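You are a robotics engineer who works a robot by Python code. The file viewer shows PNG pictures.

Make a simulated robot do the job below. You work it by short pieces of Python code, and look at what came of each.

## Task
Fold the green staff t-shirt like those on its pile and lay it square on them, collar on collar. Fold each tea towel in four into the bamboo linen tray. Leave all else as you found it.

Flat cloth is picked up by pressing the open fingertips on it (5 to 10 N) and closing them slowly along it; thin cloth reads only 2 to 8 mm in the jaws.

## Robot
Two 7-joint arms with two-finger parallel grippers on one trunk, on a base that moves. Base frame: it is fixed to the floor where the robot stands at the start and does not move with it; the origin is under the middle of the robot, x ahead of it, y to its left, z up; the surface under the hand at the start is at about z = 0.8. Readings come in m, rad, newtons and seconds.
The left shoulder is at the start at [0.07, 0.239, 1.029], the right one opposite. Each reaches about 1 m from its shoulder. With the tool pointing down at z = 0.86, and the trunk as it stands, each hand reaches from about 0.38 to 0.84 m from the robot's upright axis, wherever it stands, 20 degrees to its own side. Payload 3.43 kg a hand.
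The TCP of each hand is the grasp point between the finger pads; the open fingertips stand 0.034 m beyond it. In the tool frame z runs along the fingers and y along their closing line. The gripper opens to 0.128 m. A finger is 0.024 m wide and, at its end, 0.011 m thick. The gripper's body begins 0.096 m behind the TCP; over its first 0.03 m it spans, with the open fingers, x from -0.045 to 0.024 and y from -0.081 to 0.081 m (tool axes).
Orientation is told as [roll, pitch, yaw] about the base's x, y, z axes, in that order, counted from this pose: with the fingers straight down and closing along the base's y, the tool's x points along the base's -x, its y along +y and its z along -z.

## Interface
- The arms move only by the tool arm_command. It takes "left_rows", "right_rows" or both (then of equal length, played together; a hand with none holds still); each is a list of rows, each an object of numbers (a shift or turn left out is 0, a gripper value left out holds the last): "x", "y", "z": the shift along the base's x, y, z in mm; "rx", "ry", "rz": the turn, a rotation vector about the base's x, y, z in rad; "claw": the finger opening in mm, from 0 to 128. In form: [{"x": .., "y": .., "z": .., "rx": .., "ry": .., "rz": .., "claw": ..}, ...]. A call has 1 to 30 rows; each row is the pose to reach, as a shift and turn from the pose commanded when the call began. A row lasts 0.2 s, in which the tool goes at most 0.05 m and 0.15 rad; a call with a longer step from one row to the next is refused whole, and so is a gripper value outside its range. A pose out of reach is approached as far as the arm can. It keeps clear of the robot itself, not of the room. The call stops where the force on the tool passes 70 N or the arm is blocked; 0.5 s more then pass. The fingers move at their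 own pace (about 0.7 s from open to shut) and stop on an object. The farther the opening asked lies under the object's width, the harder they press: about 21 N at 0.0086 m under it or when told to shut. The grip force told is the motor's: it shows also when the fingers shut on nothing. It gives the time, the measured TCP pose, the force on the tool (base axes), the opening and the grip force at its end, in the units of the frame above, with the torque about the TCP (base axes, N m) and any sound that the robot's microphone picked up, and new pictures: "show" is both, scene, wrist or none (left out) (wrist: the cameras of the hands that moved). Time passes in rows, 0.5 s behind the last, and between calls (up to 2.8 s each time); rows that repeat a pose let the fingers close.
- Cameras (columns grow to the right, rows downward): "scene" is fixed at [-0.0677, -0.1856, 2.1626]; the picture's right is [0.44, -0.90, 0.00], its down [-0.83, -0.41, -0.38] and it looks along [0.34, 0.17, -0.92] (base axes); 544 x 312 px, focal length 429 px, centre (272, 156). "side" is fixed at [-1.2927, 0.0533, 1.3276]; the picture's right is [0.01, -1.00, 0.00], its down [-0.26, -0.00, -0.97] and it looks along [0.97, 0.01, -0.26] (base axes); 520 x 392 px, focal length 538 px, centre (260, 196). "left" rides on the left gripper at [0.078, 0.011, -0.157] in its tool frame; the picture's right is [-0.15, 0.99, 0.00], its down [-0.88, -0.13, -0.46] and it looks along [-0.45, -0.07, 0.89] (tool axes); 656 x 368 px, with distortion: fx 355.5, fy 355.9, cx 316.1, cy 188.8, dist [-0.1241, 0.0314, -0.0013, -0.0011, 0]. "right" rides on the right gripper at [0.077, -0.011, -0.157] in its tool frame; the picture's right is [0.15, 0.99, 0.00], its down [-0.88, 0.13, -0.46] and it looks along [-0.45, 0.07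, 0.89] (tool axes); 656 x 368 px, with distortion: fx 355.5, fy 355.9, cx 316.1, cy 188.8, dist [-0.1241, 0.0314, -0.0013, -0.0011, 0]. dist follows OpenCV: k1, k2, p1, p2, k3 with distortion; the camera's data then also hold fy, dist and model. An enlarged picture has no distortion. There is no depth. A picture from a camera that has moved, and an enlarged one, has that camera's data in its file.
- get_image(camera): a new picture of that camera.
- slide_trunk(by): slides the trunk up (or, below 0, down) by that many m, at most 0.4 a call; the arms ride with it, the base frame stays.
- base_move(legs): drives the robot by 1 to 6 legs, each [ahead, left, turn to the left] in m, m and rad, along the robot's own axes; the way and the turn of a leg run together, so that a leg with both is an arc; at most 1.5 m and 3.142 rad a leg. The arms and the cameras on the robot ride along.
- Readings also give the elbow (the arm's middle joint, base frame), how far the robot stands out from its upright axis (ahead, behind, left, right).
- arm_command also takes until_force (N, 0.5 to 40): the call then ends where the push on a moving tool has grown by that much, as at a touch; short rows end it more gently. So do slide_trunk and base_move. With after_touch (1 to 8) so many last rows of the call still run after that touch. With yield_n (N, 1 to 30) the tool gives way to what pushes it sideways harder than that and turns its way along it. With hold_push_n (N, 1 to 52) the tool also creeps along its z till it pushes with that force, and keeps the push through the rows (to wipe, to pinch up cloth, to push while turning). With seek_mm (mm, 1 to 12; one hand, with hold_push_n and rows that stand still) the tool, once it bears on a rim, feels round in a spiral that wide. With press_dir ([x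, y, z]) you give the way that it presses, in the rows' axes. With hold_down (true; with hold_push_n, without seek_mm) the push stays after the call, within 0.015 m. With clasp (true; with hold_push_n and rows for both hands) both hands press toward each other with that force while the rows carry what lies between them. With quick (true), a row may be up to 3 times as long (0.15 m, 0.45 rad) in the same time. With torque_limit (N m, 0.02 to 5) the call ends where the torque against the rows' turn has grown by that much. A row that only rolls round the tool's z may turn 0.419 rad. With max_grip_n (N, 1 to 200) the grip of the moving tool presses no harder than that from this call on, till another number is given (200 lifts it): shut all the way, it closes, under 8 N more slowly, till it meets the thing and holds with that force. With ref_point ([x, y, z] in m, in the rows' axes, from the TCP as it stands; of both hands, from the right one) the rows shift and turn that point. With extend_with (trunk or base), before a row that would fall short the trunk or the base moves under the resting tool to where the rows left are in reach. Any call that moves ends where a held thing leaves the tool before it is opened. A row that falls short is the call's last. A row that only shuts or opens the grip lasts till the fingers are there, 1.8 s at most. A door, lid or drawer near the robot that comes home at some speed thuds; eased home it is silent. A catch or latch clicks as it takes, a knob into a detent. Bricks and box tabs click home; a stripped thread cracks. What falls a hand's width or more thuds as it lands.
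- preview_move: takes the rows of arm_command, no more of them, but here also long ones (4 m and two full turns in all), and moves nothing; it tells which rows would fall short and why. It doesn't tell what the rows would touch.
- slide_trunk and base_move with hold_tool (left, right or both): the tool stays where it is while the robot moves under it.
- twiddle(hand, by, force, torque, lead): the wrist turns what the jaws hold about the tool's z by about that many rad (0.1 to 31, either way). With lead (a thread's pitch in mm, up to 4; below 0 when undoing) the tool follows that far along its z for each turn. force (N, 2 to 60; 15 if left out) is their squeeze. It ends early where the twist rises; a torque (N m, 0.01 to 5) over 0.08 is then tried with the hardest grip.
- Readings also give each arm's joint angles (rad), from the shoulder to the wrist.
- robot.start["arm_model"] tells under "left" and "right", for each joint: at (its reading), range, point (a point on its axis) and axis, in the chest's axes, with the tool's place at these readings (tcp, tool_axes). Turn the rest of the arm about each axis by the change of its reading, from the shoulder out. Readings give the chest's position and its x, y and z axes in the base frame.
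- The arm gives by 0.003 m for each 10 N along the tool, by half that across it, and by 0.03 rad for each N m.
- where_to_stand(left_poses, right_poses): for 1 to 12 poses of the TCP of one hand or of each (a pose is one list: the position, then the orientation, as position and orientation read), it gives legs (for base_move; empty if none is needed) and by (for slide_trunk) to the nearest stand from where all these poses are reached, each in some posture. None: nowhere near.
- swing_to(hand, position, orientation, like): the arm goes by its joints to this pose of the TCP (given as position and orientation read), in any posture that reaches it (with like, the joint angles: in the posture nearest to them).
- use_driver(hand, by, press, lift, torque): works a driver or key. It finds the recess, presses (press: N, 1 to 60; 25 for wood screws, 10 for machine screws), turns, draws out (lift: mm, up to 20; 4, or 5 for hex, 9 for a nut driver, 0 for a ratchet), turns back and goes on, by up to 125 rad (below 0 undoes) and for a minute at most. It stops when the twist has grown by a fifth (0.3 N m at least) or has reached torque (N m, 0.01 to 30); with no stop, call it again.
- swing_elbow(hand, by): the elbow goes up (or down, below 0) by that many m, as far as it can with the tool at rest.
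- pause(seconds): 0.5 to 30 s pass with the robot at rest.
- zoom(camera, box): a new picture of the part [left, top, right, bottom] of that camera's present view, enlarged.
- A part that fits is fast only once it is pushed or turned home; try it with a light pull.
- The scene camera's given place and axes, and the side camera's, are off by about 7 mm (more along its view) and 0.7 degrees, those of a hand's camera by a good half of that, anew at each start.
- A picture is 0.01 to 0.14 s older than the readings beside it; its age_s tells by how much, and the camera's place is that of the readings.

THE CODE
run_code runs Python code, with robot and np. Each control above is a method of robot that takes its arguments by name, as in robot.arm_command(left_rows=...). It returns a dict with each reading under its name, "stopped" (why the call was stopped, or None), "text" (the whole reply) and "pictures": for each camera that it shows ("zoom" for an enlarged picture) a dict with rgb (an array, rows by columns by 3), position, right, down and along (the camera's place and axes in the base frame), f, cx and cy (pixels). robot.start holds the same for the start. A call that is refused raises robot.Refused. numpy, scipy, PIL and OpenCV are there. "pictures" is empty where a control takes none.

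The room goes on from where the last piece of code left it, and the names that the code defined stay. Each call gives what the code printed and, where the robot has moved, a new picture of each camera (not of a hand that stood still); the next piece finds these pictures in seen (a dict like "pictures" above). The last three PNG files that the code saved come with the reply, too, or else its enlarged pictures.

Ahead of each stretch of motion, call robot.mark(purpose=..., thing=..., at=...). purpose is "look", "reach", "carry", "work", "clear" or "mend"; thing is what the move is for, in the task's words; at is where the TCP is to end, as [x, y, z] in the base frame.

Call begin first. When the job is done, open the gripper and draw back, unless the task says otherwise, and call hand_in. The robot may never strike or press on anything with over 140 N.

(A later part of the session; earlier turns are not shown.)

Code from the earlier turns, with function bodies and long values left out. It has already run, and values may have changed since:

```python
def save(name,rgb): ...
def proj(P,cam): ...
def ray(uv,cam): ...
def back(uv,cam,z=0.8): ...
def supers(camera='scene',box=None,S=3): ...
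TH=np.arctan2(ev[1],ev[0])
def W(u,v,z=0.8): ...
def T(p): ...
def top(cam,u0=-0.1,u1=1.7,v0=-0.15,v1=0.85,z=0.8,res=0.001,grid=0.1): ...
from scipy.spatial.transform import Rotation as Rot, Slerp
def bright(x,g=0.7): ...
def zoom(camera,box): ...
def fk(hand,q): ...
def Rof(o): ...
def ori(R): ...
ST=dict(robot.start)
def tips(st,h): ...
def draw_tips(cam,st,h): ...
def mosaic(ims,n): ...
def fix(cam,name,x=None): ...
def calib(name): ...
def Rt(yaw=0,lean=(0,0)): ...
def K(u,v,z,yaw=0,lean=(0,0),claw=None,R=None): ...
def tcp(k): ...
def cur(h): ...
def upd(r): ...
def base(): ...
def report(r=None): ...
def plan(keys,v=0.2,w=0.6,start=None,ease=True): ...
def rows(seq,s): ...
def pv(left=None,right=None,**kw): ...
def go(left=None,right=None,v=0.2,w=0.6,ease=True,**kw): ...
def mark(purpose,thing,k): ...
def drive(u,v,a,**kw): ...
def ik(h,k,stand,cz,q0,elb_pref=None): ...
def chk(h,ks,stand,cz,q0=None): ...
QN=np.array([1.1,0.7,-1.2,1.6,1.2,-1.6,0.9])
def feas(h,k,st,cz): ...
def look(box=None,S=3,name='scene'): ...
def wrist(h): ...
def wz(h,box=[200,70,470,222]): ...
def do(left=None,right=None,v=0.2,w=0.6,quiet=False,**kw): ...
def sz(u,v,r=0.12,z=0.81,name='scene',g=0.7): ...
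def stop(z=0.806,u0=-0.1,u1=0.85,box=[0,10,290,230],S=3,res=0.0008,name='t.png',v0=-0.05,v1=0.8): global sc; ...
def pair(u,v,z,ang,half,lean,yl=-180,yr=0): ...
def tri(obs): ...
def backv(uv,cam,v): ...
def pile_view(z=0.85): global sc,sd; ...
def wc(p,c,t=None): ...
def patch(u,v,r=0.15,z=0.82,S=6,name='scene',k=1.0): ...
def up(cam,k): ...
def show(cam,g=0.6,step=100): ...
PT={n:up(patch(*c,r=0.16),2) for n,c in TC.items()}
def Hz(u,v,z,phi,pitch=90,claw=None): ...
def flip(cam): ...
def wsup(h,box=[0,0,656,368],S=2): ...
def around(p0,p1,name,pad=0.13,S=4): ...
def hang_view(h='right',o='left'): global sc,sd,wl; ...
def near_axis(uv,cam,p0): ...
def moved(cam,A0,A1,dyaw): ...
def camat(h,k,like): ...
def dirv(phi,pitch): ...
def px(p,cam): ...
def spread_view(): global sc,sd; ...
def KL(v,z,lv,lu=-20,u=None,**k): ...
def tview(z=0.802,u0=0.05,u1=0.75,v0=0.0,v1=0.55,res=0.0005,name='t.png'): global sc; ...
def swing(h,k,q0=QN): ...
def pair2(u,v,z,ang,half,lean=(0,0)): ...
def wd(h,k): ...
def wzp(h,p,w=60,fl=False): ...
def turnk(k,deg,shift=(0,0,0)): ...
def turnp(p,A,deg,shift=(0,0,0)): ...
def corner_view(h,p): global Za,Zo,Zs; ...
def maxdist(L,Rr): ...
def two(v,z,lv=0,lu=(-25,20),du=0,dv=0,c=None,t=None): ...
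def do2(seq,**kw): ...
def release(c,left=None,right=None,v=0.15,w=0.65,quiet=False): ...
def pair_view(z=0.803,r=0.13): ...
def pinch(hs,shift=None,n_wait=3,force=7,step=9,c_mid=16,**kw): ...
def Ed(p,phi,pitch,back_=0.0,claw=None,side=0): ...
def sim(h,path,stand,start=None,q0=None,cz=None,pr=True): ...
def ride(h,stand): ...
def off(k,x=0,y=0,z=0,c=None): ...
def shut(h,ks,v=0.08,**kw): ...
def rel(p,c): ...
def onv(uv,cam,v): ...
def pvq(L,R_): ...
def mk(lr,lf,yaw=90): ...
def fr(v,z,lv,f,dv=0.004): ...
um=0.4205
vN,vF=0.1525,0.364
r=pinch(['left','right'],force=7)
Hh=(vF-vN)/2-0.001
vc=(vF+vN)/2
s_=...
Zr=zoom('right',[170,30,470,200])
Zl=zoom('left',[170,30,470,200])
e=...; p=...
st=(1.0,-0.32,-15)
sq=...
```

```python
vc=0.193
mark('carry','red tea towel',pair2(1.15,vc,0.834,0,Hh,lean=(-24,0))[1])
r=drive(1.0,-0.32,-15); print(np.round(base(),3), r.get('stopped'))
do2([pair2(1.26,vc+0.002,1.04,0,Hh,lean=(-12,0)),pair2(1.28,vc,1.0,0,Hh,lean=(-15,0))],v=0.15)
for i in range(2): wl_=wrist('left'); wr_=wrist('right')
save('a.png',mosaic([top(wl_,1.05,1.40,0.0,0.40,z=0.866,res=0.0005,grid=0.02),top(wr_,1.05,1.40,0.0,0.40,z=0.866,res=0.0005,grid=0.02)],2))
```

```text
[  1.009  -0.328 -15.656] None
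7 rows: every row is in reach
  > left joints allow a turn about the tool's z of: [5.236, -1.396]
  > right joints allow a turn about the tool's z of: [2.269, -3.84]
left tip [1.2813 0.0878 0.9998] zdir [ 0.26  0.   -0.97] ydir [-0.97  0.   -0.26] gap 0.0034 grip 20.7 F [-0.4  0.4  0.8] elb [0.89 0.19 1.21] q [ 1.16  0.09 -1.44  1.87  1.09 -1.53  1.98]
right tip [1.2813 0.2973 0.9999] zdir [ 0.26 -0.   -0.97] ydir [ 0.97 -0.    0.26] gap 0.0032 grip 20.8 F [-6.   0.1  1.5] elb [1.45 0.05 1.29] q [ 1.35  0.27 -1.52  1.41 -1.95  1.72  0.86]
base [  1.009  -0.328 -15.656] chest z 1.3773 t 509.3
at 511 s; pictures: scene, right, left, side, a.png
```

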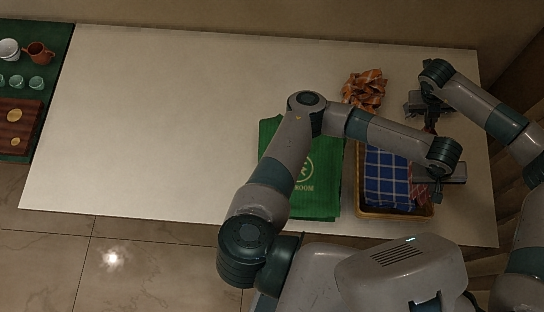

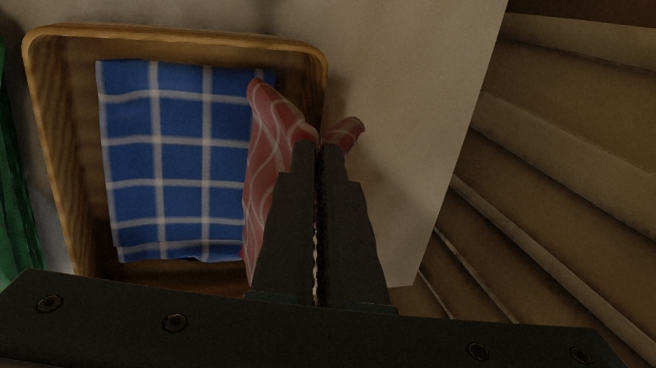

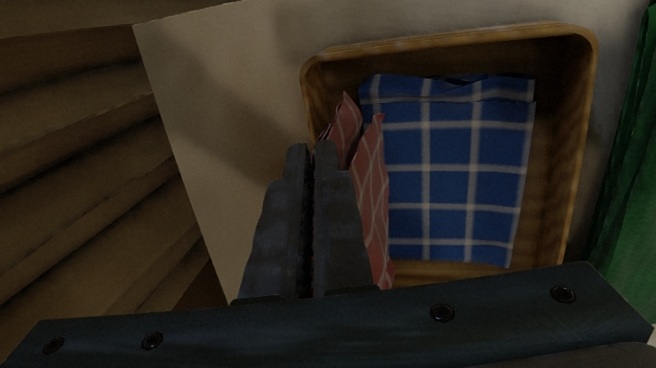

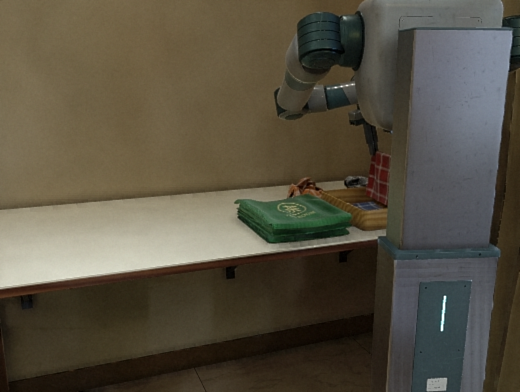

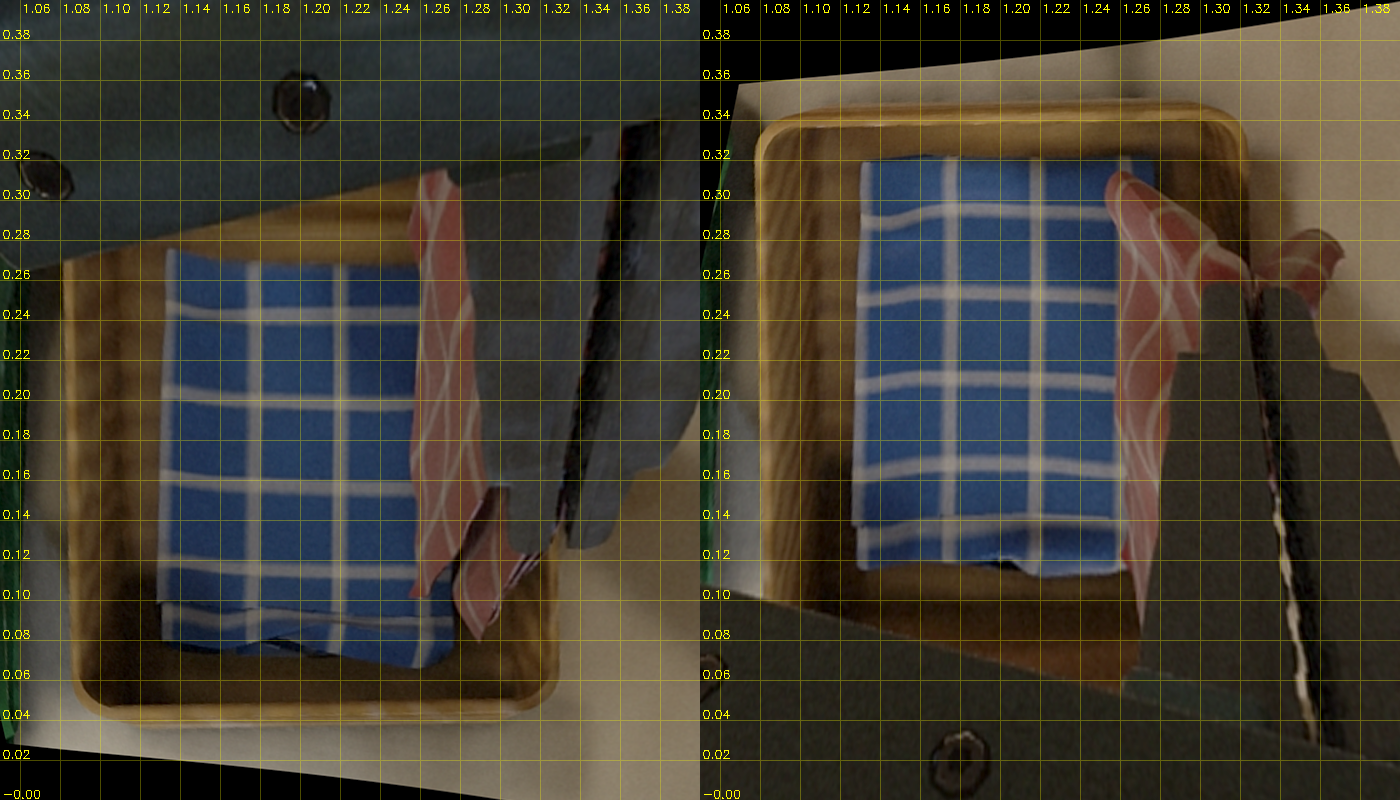

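```python
seq=[pair2(u,vc,z,0,Hh,lean=(l,0)) for u,z,l in [(1.295,0.984,-18),(1.306,0.968,-22),(1.295,0.955,-24),(1.263,0.946,-26),(1.23,0.927,-28),(1.194,0.894,-28),(1.163,0.855,-27),(1.147,0.834,-24)]]
mark('carry','red tea towel',seq[-1][1])
do2(seq,v=0.1)
wl_=wrist('left'); wr_=wrist('right')
save('a.png',mosaic([bright(up(wl_,1.5)['rgb']),bright(up(wr_,1.5)['rgb'])],1))
save('b.png',show(up(patch(1.2,0.2,r=0.2,z=0.82,S=5),1.5)))
```

```text
14 rows: every row is in reach
  > left joints allow a turn about the tool's z of: [5.934, -2.269]
  > right joints allow a turn about the tool's z of: [2.269, -4.014]
left tip [1.1457 0.0882 0.8342] zdir [ 0.41 -0.   -0.91] ydir [-0.91 -0.   -0.41] gap 0.0034 grip 21.7 F [ 0.4 -0.3  0.4] elb [0.7  0.14 1.12] q [ 0.84  0.5  -1.56  2.01  0.73 -1.13  1.83]
right tip [1.1472 0.2976 0.8346] zdir [ 0.41  0.01 -0.91] ydir [0.91 0.   0.41] gap 0.0032 grip 20.8 F [-6.7  0.3  1.7] elb [1.26 0.07 1.2 ] q [ 1.13 -0.15 -1.71  0.93 -2.15  1.59  0.93]
base [  1.009  -0.328 -15.656] chest z 1.3774 t 514.6
at 515 s; pictures: scene, right, left, side, a.png, b.png
```

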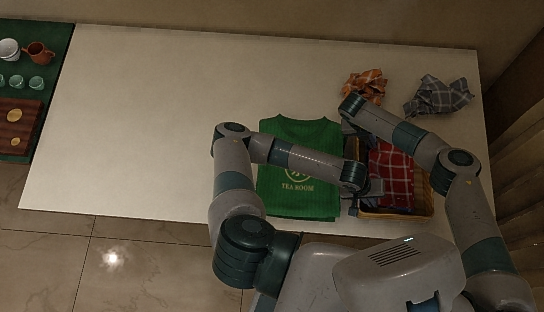

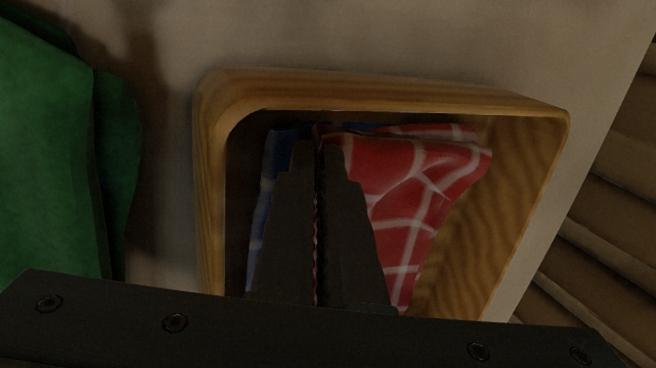

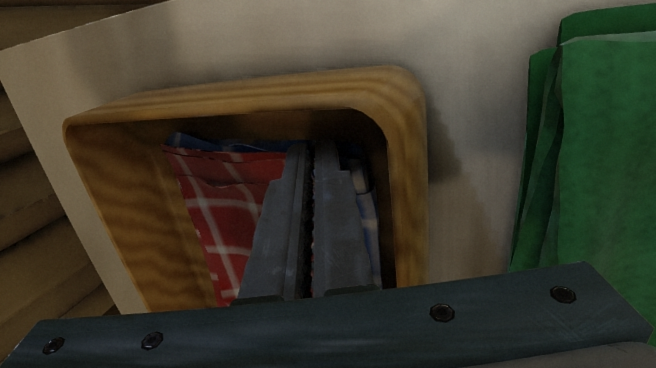

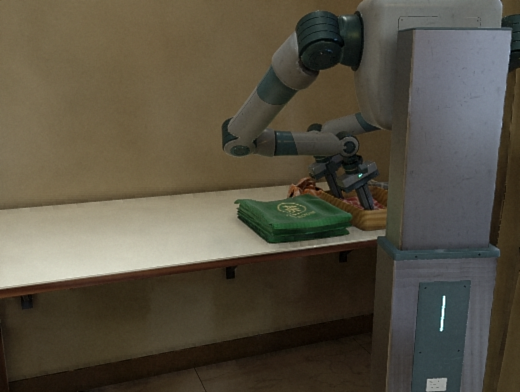

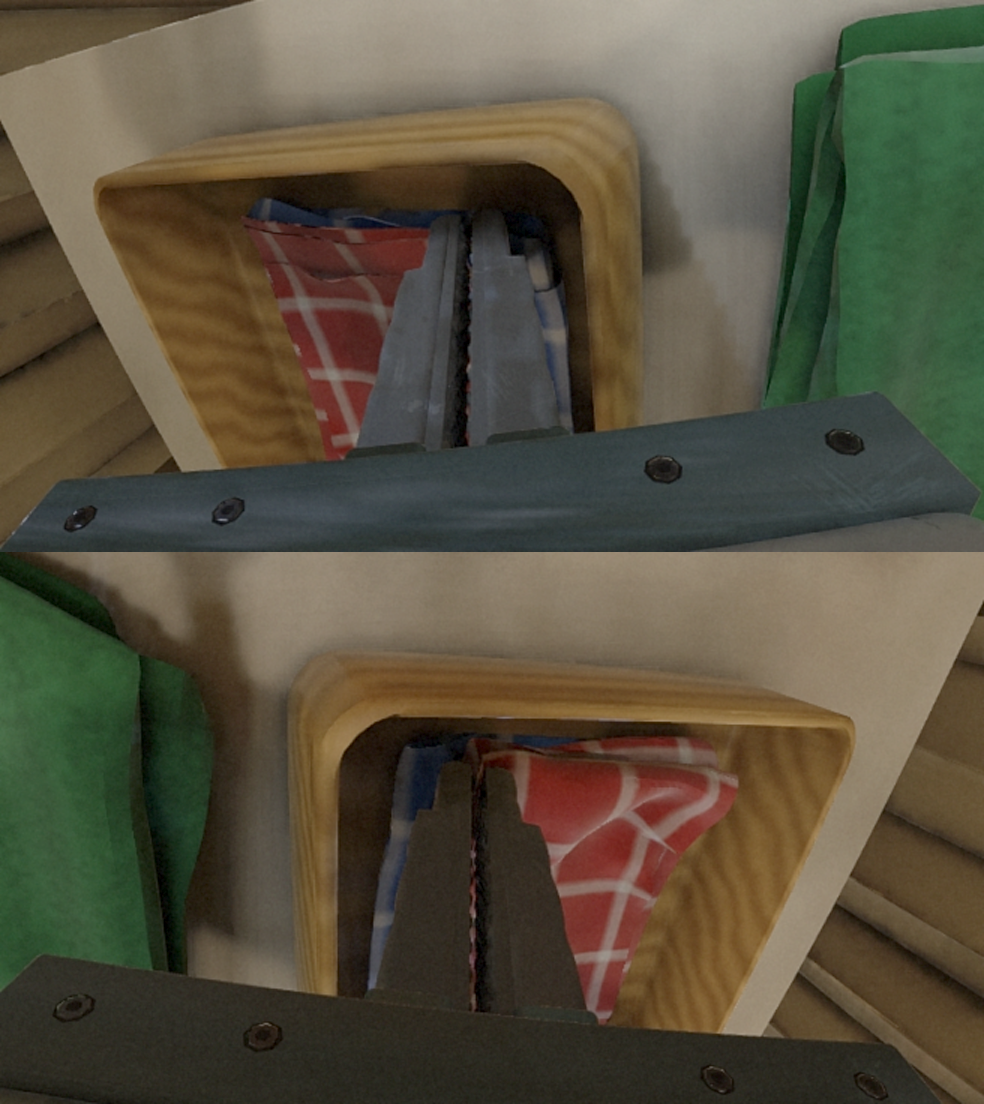

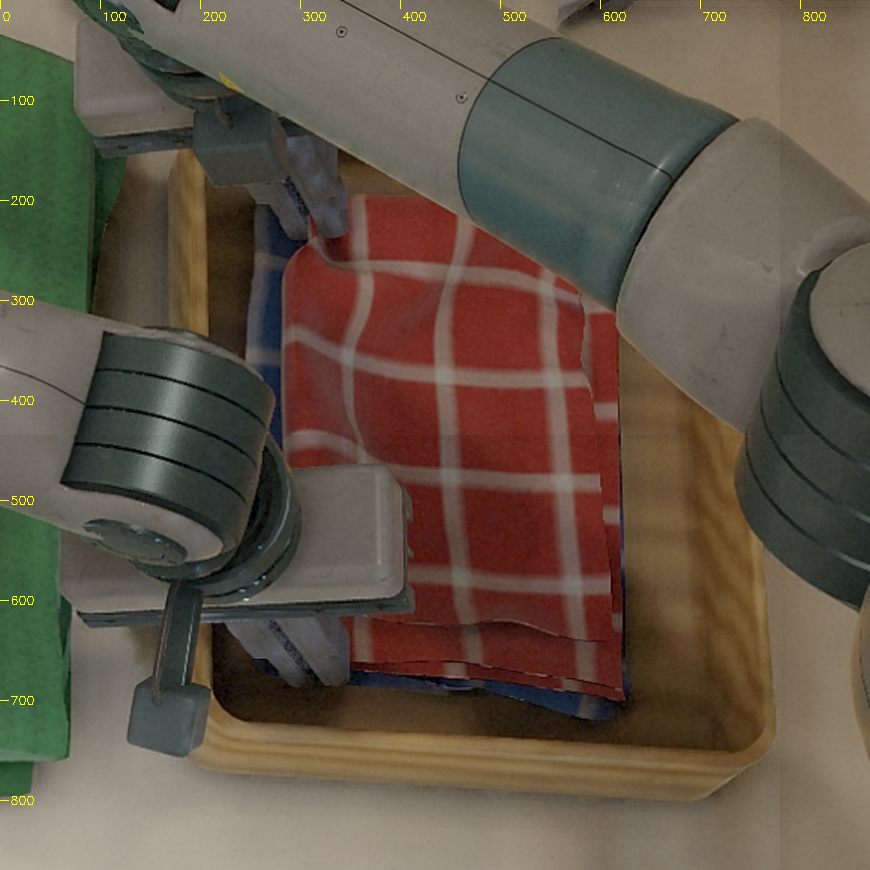

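```python
seq=[pair2(u,vc,z,0,Hh,lean=(l,0)) for u,z,l in [(1.138,0.837,-14),(1.124,0.839,-4),(1.123,0.86,0),(1.13,0.93,0)]]
seq.append((K(1.06,0.12,1.04,yaw=-10,lean=(0,-8),claw=40),K(1.24,0.42,1.05,yaw=165,lean=(0,-20),claw=50)))
sim('right',[s[1] for s in seq],base())
mark('clear','red tea towel',seq[-1][1])
release(20,[s[0] for s in seq],[s[1] for s in seq],v=0.14)
wl_=wsup('left',[60,30,400,290],S=3); wr_=wrist('right')
save('a.png',top(wl_,1.07,1.33,0.03,0.35,z=0.822,res=0.0004,grid=0.02))
save('b.png',bright(up(wr_,2)['rgb']))
```

```text
(np.float64(1.0089318939413243), np.float64(-0.3280717895338948), np.float64(-15.656175780587695)) n 12 err 0.000 dq 0.11 |q6|min 1.38 elbow u 1.26..1.44 zmin 1.19 end [ 1.33  0.23 -1.36  1.25 -2.07  1.38  0.98]
14 rows: every row is in reach
  > left joints allow a turn about the tool's z of: [5.061, -1.047]
  > right joints allow a turn about the tool's z of: [2.443, -4.014]
left tip [1.0611 0.1206 1.0398] zdir [ 0.    0.14 -0.99] ydir [-0.98  0.17  0.02] gap 0.0403 grip 0.1 F [-0.2 -0.3 -0.3] elb [0.76 0.23 1.29] q [ 1.36  0.42 -1.57  2.29  1.25 -1.71  1.94]
right tip [1.2404 0.42   1.0498] zdir [-0.    0.34 -0.94] ydir [ 0.97 -0.24 -0.09] gap 0.0484 grip 0.1 F [-6.3 -0.9  0.9] elb [1.44 0.05 1.29] q [ 1.34  0.26 -1.36  1.31 -2.06  1.4   1.  ]
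base [  1.009  -0.328 -15.656] chest z 1.3776 t 523.8
at 524 s; pictures: scene, right, left, side, a.png, b.png
```

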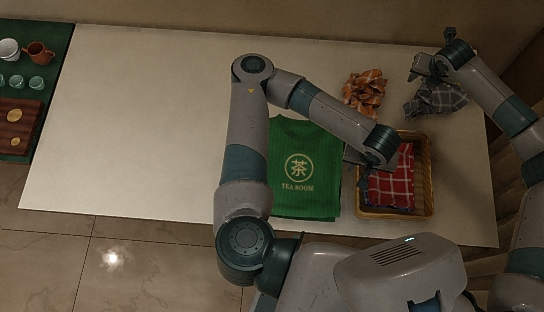

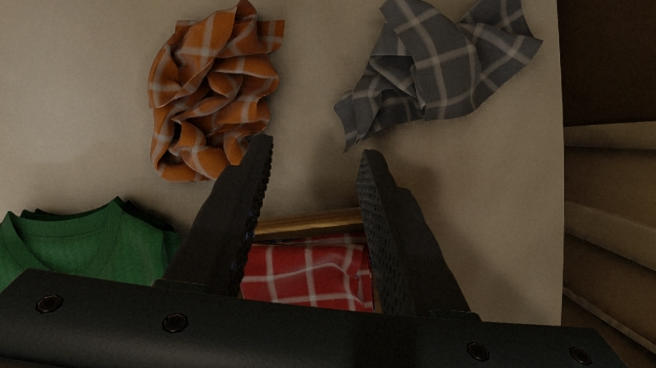

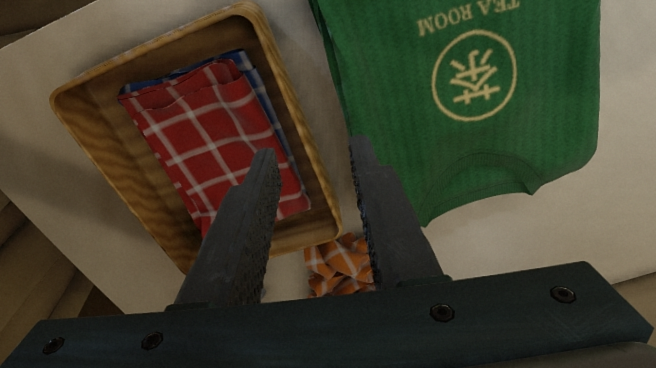

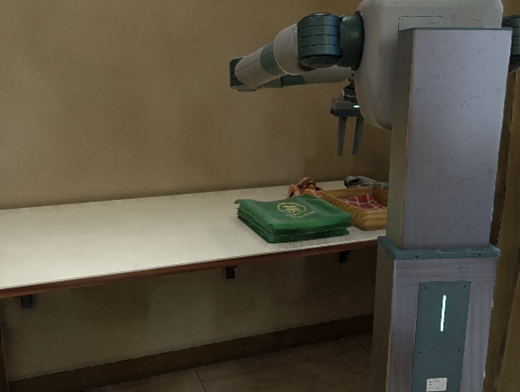

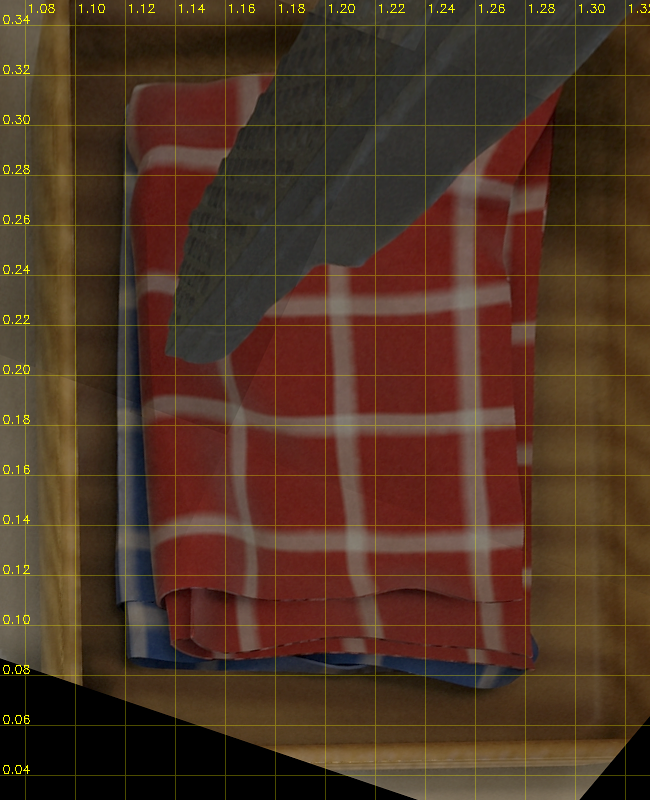

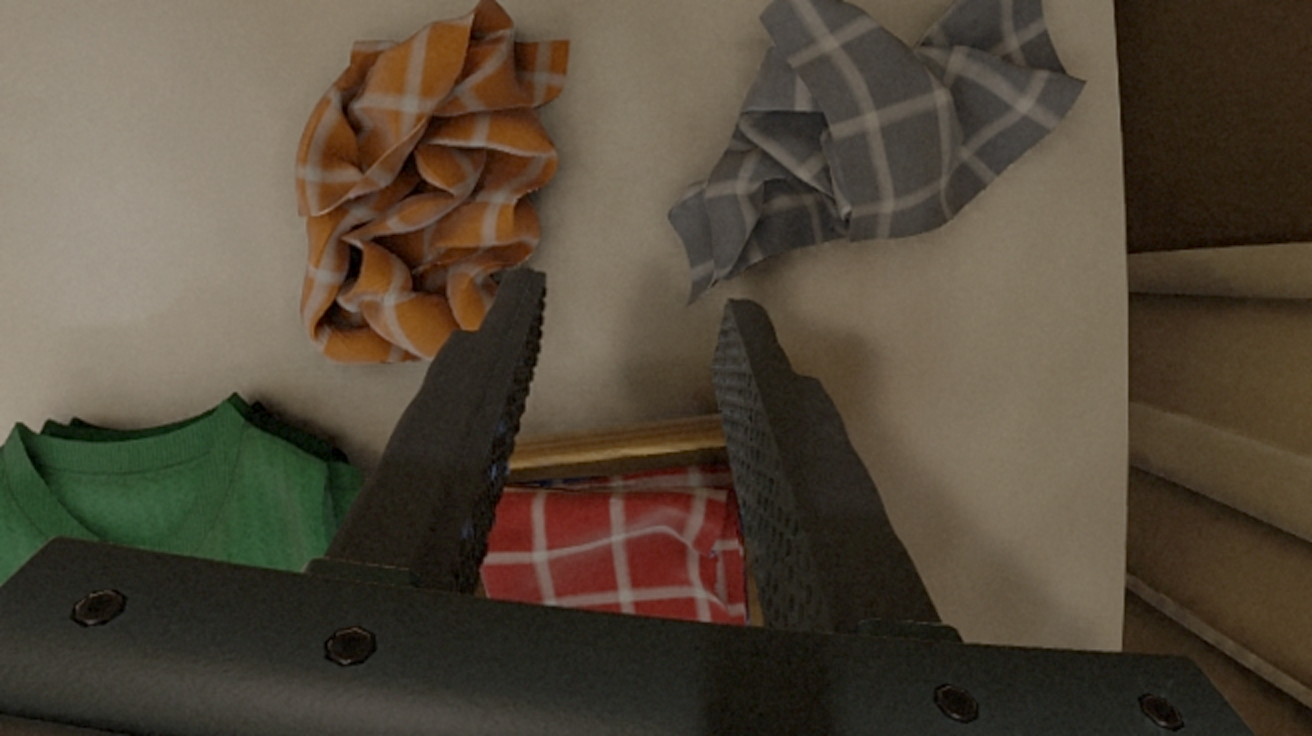

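```python
wg=wsup('right',[320,0,555,165],S=6); wo=wsup('right',[135,0,300,195],S=6)
save('a.png',show(wg,0.5)); save('b.png',show(wo,0.5))
save('c.png',mosaic([show(PT['grey'],0.55),show(PT['orange'],0.55)],2)[:, :2000]); print(PT['grey']['rgb'].shape, T(wg['position']))
```

```text
(984, 984, 3) [1.2497302  0.42877311 1.2561    ]
at 524 s; pictures: a.png, b.png, c.png
```

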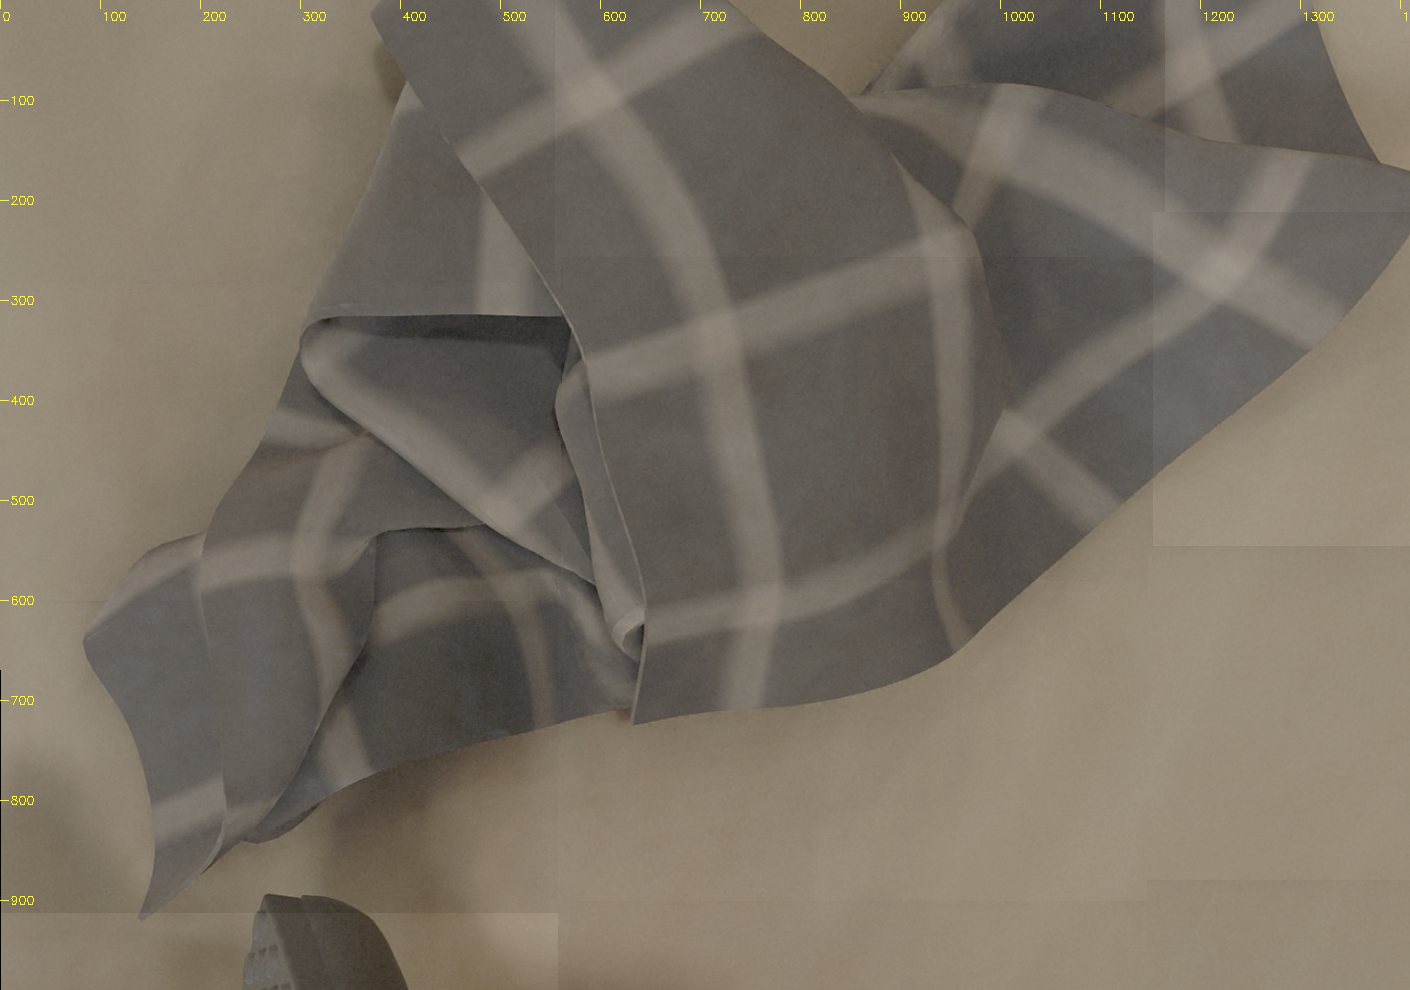

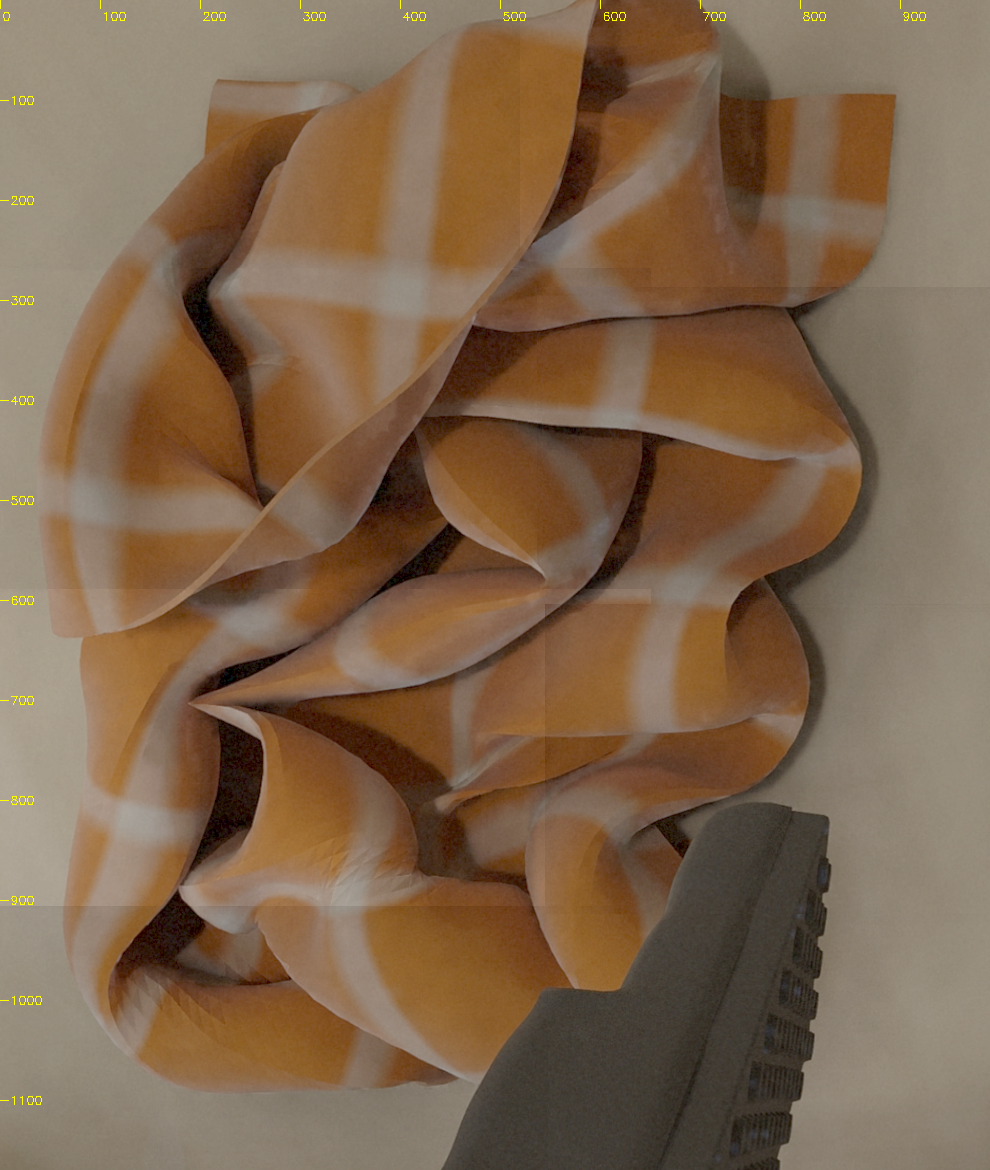

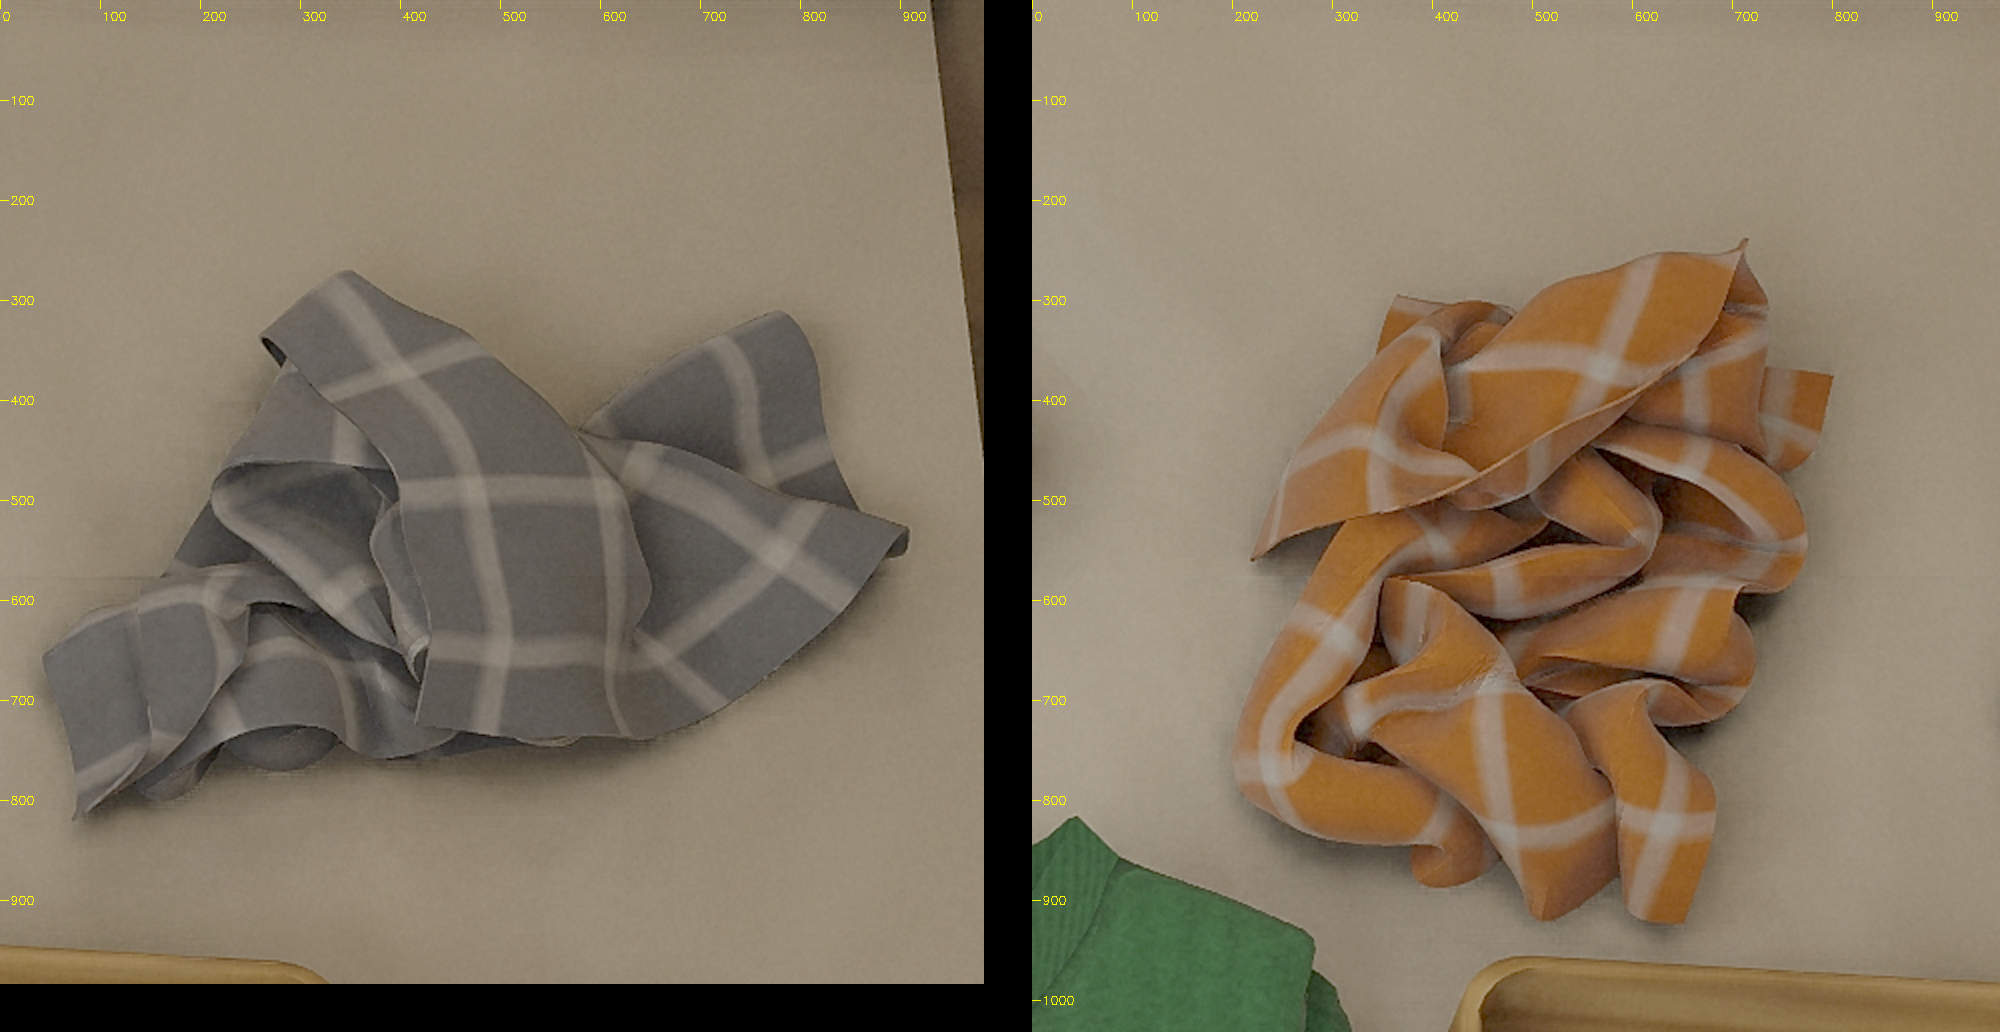

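```python
for n,a,b in [('corner',(632,725),(415,724)),('sA',(742,709),(487,731)),('sB',(646,625),(428,648)),('cross',(760,603),(499,653)),('cross2',(722,337),(478,489)),('tip',(140,920),(75,820)),('tipstripe',(152,820),(78,778)),('tipedge',(85,643),(44,657)),('under1',(545,730),(350,745)),('under2',(355,780),(232,733)),('curl',(625,640),(415,655)),('s2',(960,650),(622,738))]:
    p,e=tri([(np.array(a),wg),(np.array(b),PT['grey'])]); print(n,T(p).round(3),np.round(e).tolist())
for n,a,b in [('oL',(55,637),(218,560)),('oR',(896,95),(800,377)),('oFL',(217,79),(363,296)),('ox',(100,505),(352,445))]:
    p,e=tri([(np.array(a),wo),(np.array(b),PT['orange'])]); print(n,T(p).round(3),np.round(e).tolist())
for i in range(2): sd=sz(1.33,0.47,r=0.13,z=0.83,name='side')
save('a.png',show(up(sd,2)))
```

```text
corner [1.359 0.442 0.833] [[-16.0, -1.0], [10.0, 1.0]]
sA [1.38  0.443 0.832] [[-16.0, -0.0], [10.0, 0.0]]
sB [1.358 0.46  0.848] [[-16.0, -1.0], [10.0, 1.0]]
cross [1.38  0.462 0.845] [[-17.0, 0.0], [11.0, -0.0]]
cross2 [1.371 0.507 0.86 ] [[-17.0, 0.0], [10.0, 0.0]]
tip [1.263 0.414 0.812] [[-6.0, -2.0], [4.0, 2.0]]
tipstripe [1.268 0.434 0.8  ] [[-6.0, -2.0], [4.0, 2.0]]
tipedge [1.258 0.472 0.805] [[-6.0, -2.0], [4.0, 2.0]]
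under1 [1.346 0.444 0.815] [[-16.0, -2.0], [11.0, 2.0]]
under2 [1.306 0.438 0.828] [[-12.0, -3.0], [8.0, 2.0]]
curl [1.355 0.458 0.847] [[-16.0, -1.0], [10.0, 1.0]]
s2 [1.424 0.45  0.822] [[-22.0, 3.0], [14.0, -2.0]]
oL [1.026 0.495 0.815] [[4.0, 4.0], [-2.0, -4.0]]
oR [1.208 0.59  0.79 ] [[2.0, 2.0], [-1.0, -2.0]]
oFL [1.07  0.605 0.799] [[7.0, 9.0], [-2.0, -7.0]]
ox [1.059 0.512 0.857] [[3.0, 3.0], [-1.0, -2.0]]
at 524 s; pictures: a.png
```

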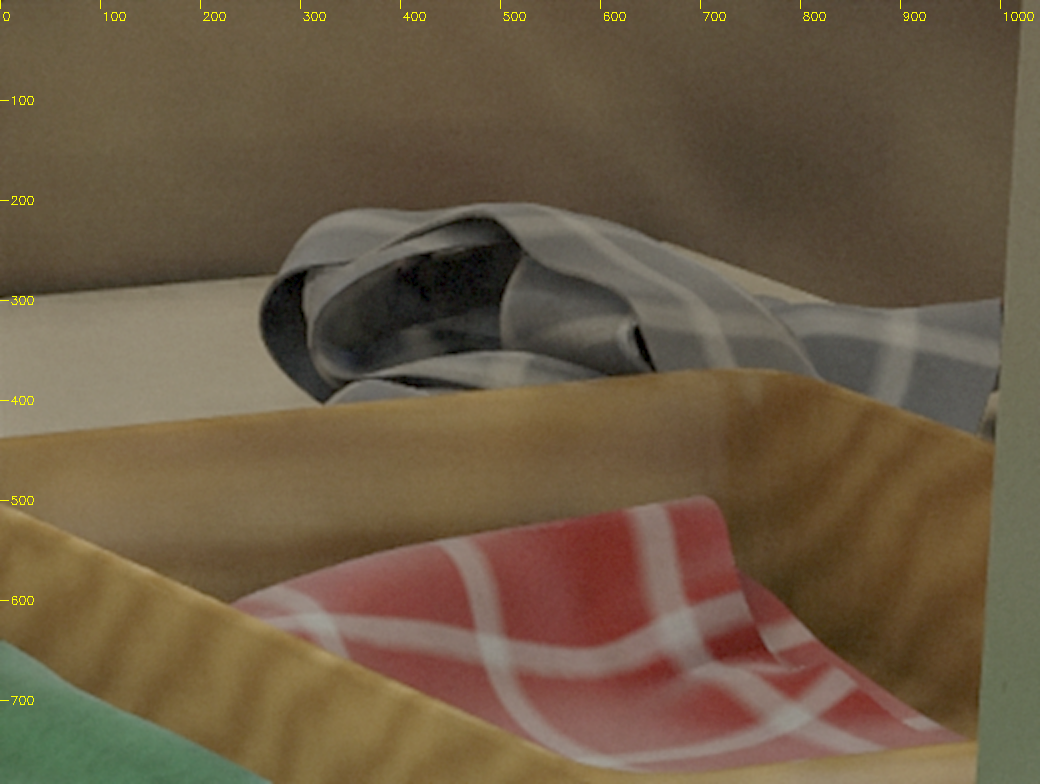

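```python
gp=K(1.267,0.428,0.804,yaw=-20,lean=(-8,-22),claw=44)
hov=K(1.25,0.385,0.99,yaw=-20,lean=(-8,-22),claw=44)
q,ep,er,el=ik('right',hov,base(),ST['chest position'][2],QN); print(QN,q.round(2),ep,er,el.round(2))
lift=[off(gp,0,0,-55),gp,K(1.275,0.44,0.9,yaw=-20,lean=(-8,-24)),K(1.31,0.46,1.15,yaw=-10,lean=(-10,-28)),K(1.28,0.44,1.4,yaw=0,lean=(-10,-30)),K(1.22,0.40,1.46,yaw=10,lean=(-8,-28))]
sim('right',lift,base(),start=hov,q0=q)
q0=np.array(ST['right_joint angles']); b=base()
Rb=Rot.from_euler('z',TH+np.radians(b[2])).as_matrix(); o=W(b[0],b[1],ST['chest position'][2])
for t in np.linspace(0,1,7):
    p,R,pts_=fk('right',q0+t*(q-q0)); print(T(Rb@(p+0.034*R[:,2])+o).round(2),T(Rb@pts_[3]+o).round(2))
```

```text
[ 1.1  0.7 -1.2  1.6  1.2 -1.6  0.9] [ 1.17  0.25 -1.31  1.4   0.79 -1.49  1.16] 1.971042484926772e-06 1.596742778699218e-05 [1.44 0.03 1.22]
(np.float64(1.0089318939413243), np.float64(-0.3280717895338948), np.float64(-15.656175780587695)) n 26 err 0.000 dq 0.17 |q6|min 1.03 elbow u 1.35..1.45 zmin 1.16 end [ 1.88  0.09 -1.14  1.11  1.19 -1.84  0.48]
[1.24 0.41 1.06] [1.45 0.05 1.29]
[1.08 0.41 1.11] [1.45 0.04 1.28]
[1.   0.43 1.22] [1.45 0.04 1.27]
[1.05 0.5  1.3 ] [1.44 0.04 1.26]
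[1.15 0.56 1.25] [1.44 0.04 1.24]
[1.23 0.52 1.12] [1.44 0.03 1.23]
[1.25 0.38 0.99] [1.44 0.03 1.22]
at 524 s; pictures: none, as the robot has not moved
```

```python
gp=K(1.2705,0.428,0.806,yaw=152,lean=(-8,-16),claw=46)
lift=[off(gp,0,0,-55),gp,K(1.28,0.44,0.9,yaw=152,lean=(-8,-20)),K(1.31,0.46,1.15,yaw=160,lean=(-10,-26)),K(1.28,0.44,1.4,yaw=170,lean=(-10,-30)),K(1.22,0.40,1.46,yaw=180,lean=(-8,-30))]
sim('right',lift,base()); pv(right=lift)
mark('reach','grey tea towel',gp)
do(right=[off(gp,0,0,-55,46)],v=0.2)
for i in range(2): Za=wzp('right',W(1.2705,0.428,0.808),110); Zs=sz(1.28,0.43,r=0.1,z=0.81)
save('a.png',mosaic([show(Za,0.5),show(Zs)],2)); save('b.png',top(Za,1.23,1.33,0.39,0.47,z=0.807,res=0.00015,grid=0.01))
```

```text
(np.float64(1.0089318939413243), np.float64(-0.3280717895338948), np.float64(-15.656175780587695)) n 27 err 0.000 dq 0.25 |q6|min 1.06 elbow u 1.33..1.44 zmin 1.18 end [ 1.91  0.13 -1.23  1.17 -1.88  1.77  0.7 ]
27 rows: every row is in reach
6 rows: every row is in reach
  > right joints allow a turn about the tool's z of: [2.094, -4.189]
left tip [1.0607 0.1201 1.0399] zdir [ 0.    0.14 -0.99] ydir [-0.98  0.17  0.02] gap 0.0403 grip 0.1 F [-0.5  0.1 -0.1] elb [0.76 0.23 1.29] q [ 1.36  0.42 -1.56  2.29  1.25 -1.71  1.95]
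right tip [1.2622 0.4132 0.8579] zdir [ 0.14  0.27 -0.95] ydir [ 0.88 -0.47 -0.01] gap 0.0454 grip 0.0 F [-6.6 -1.   1.4] elb [1.38 0.05 1.2 ] q [ 1.13  0.13 -1.46  0.98 -2.26  1.23  1.17]
base [  1.009  -0.328 -15.656] chest z 1.3776 t 525.5
at 525 s; pictures: scene, right, side, a.png, b.png
```

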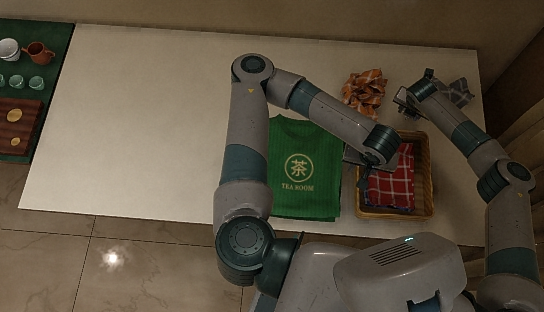

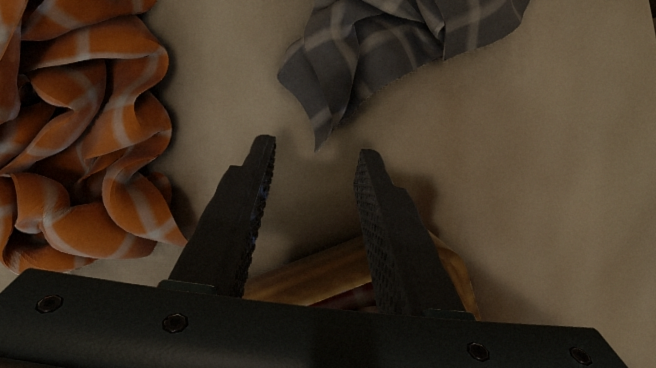

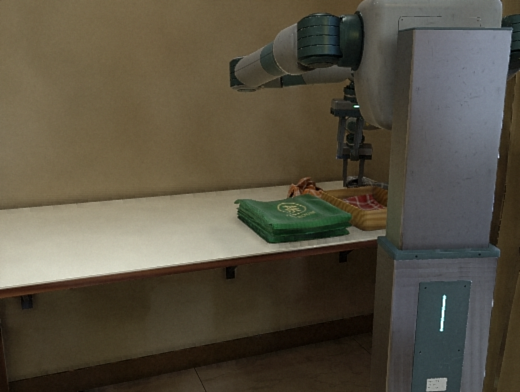

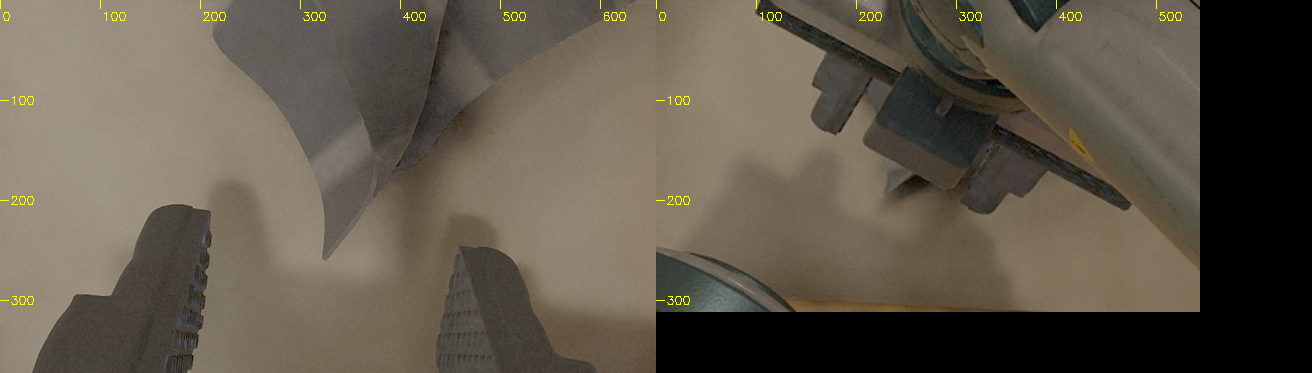

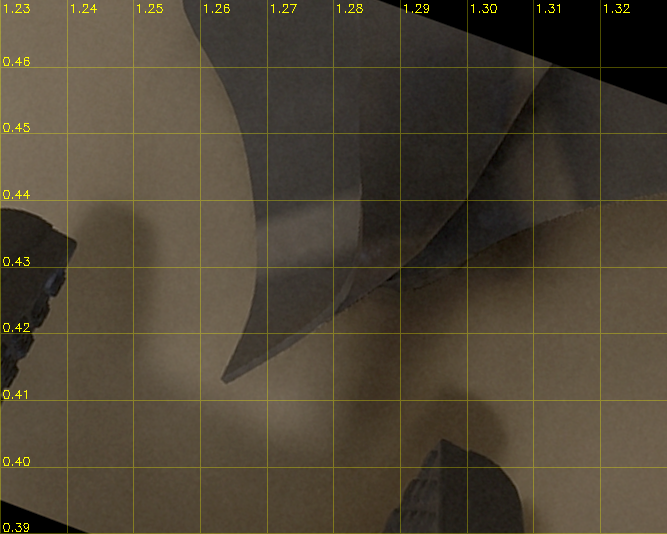

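```python
gp=K(1.2725,0.4255,0.806,yaw=148,lean=(-8,-14),claw=40)
do(right=[gp],v=0.1,quiet=True)
r=pinch(['right'],force=5,n_wait=3); report(r)
for i in range(2): Za=wzp('right',W(1.2705,0.428,0.808),110)
save('a.png',show(Za,0.5))
if ST['right_finger_gap']>0.0015:
    path=[K(1.28,0.44,0.9,yaw=150,lean=(-8,-20)),K(1.325,0.47,1.12,yaw=160,lean=(-14,-26)),K(1.31,0.46,1.35,yaw=170,lean=(-14,-30)),K(1.22,0.42,1.47,yaw=180,lean=(-8,-30))]
    sim('right',path,base())
    mark('carry','grey tea towel',path[-1]); do(right=path,v=0.22)
    a=cur('right')['p']; b=a.copy(); b[2]=0.82
    save('b.png',show(around(a,b,'scene',S=4),0.5))
```

```text
4 rows: every row is in reach
  > right joints allow a turn about the tool's z of: [2.094, -4.014]
left tip [1.0605 0.1201 1.0401] zdir [-0.    0.14 -0.99] ydir [-0.98  0.17  0.02] gap 0.0403 grip 0.0 F [-0.8  1.1  0.2] elb [0.76 0.23 1.29] q [ 1.36  0.42 -1.56  2.29  1.25 -1.71  1.94]
right tip [1.2726 0.4262 0.8037] zdir [ 0.13  0.24 -0.96] ydir [ 0.85 -0.53 -0.01] gap 0.0023 grip 17.5 F [-7.2 -1.4  2.8] elb [1.33 0.05 1.18] q [ 1.09  0.01 -1.44  0.64 -2.22  1.09  1.04]
base [  1.009  -0.328 -15.656] chest z 1.3776 t 529.0
(np.float64(1.0089318939413243), np.float64(-0.3280717895338948), np.float64(-15.656175780587695)) n 19 err 0.000 dq 0.19 |q6|min 1.09 elbow u 1.33..1.44 zmin 1.19 end [ 1.93  0.08 -1.23  1.03 -1.9   1.75  0.63]
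17 rows: every row is in reach
  > right joints allow a turn about the tool's z of: [2.443, -3.665]
left tip [1.0606 0.1205 1.04  ] zdir [-0.    0.14 -0.99] ydir [-0.98  0.17  0.02] gap 0.0403 grip 0.1 F [-0.8 -0.   0.4] elb [0.76 0.23 1.29] q [ 1.36  0.42 -1.56  2.29  1.25 -1.71  1.94]
right tip [1.2201 0.4197 1.4697] zdir [ 0.14  0.5  -0.85] ydir [ 0.99 -0.04  0.14] gap 0.0022 grip 17.4 F [-6.9 -1.2  0.2] elb [1.38 0.05 1.54] q [ 1.93  0.12 -1.23  1.12 -1.88  1.76  0.66]
base [  1.009  -0.328 -15.656] chest z 1.3776 t 533.0
at 535 s; pictures: scene, right, side, a.png, b.png
```

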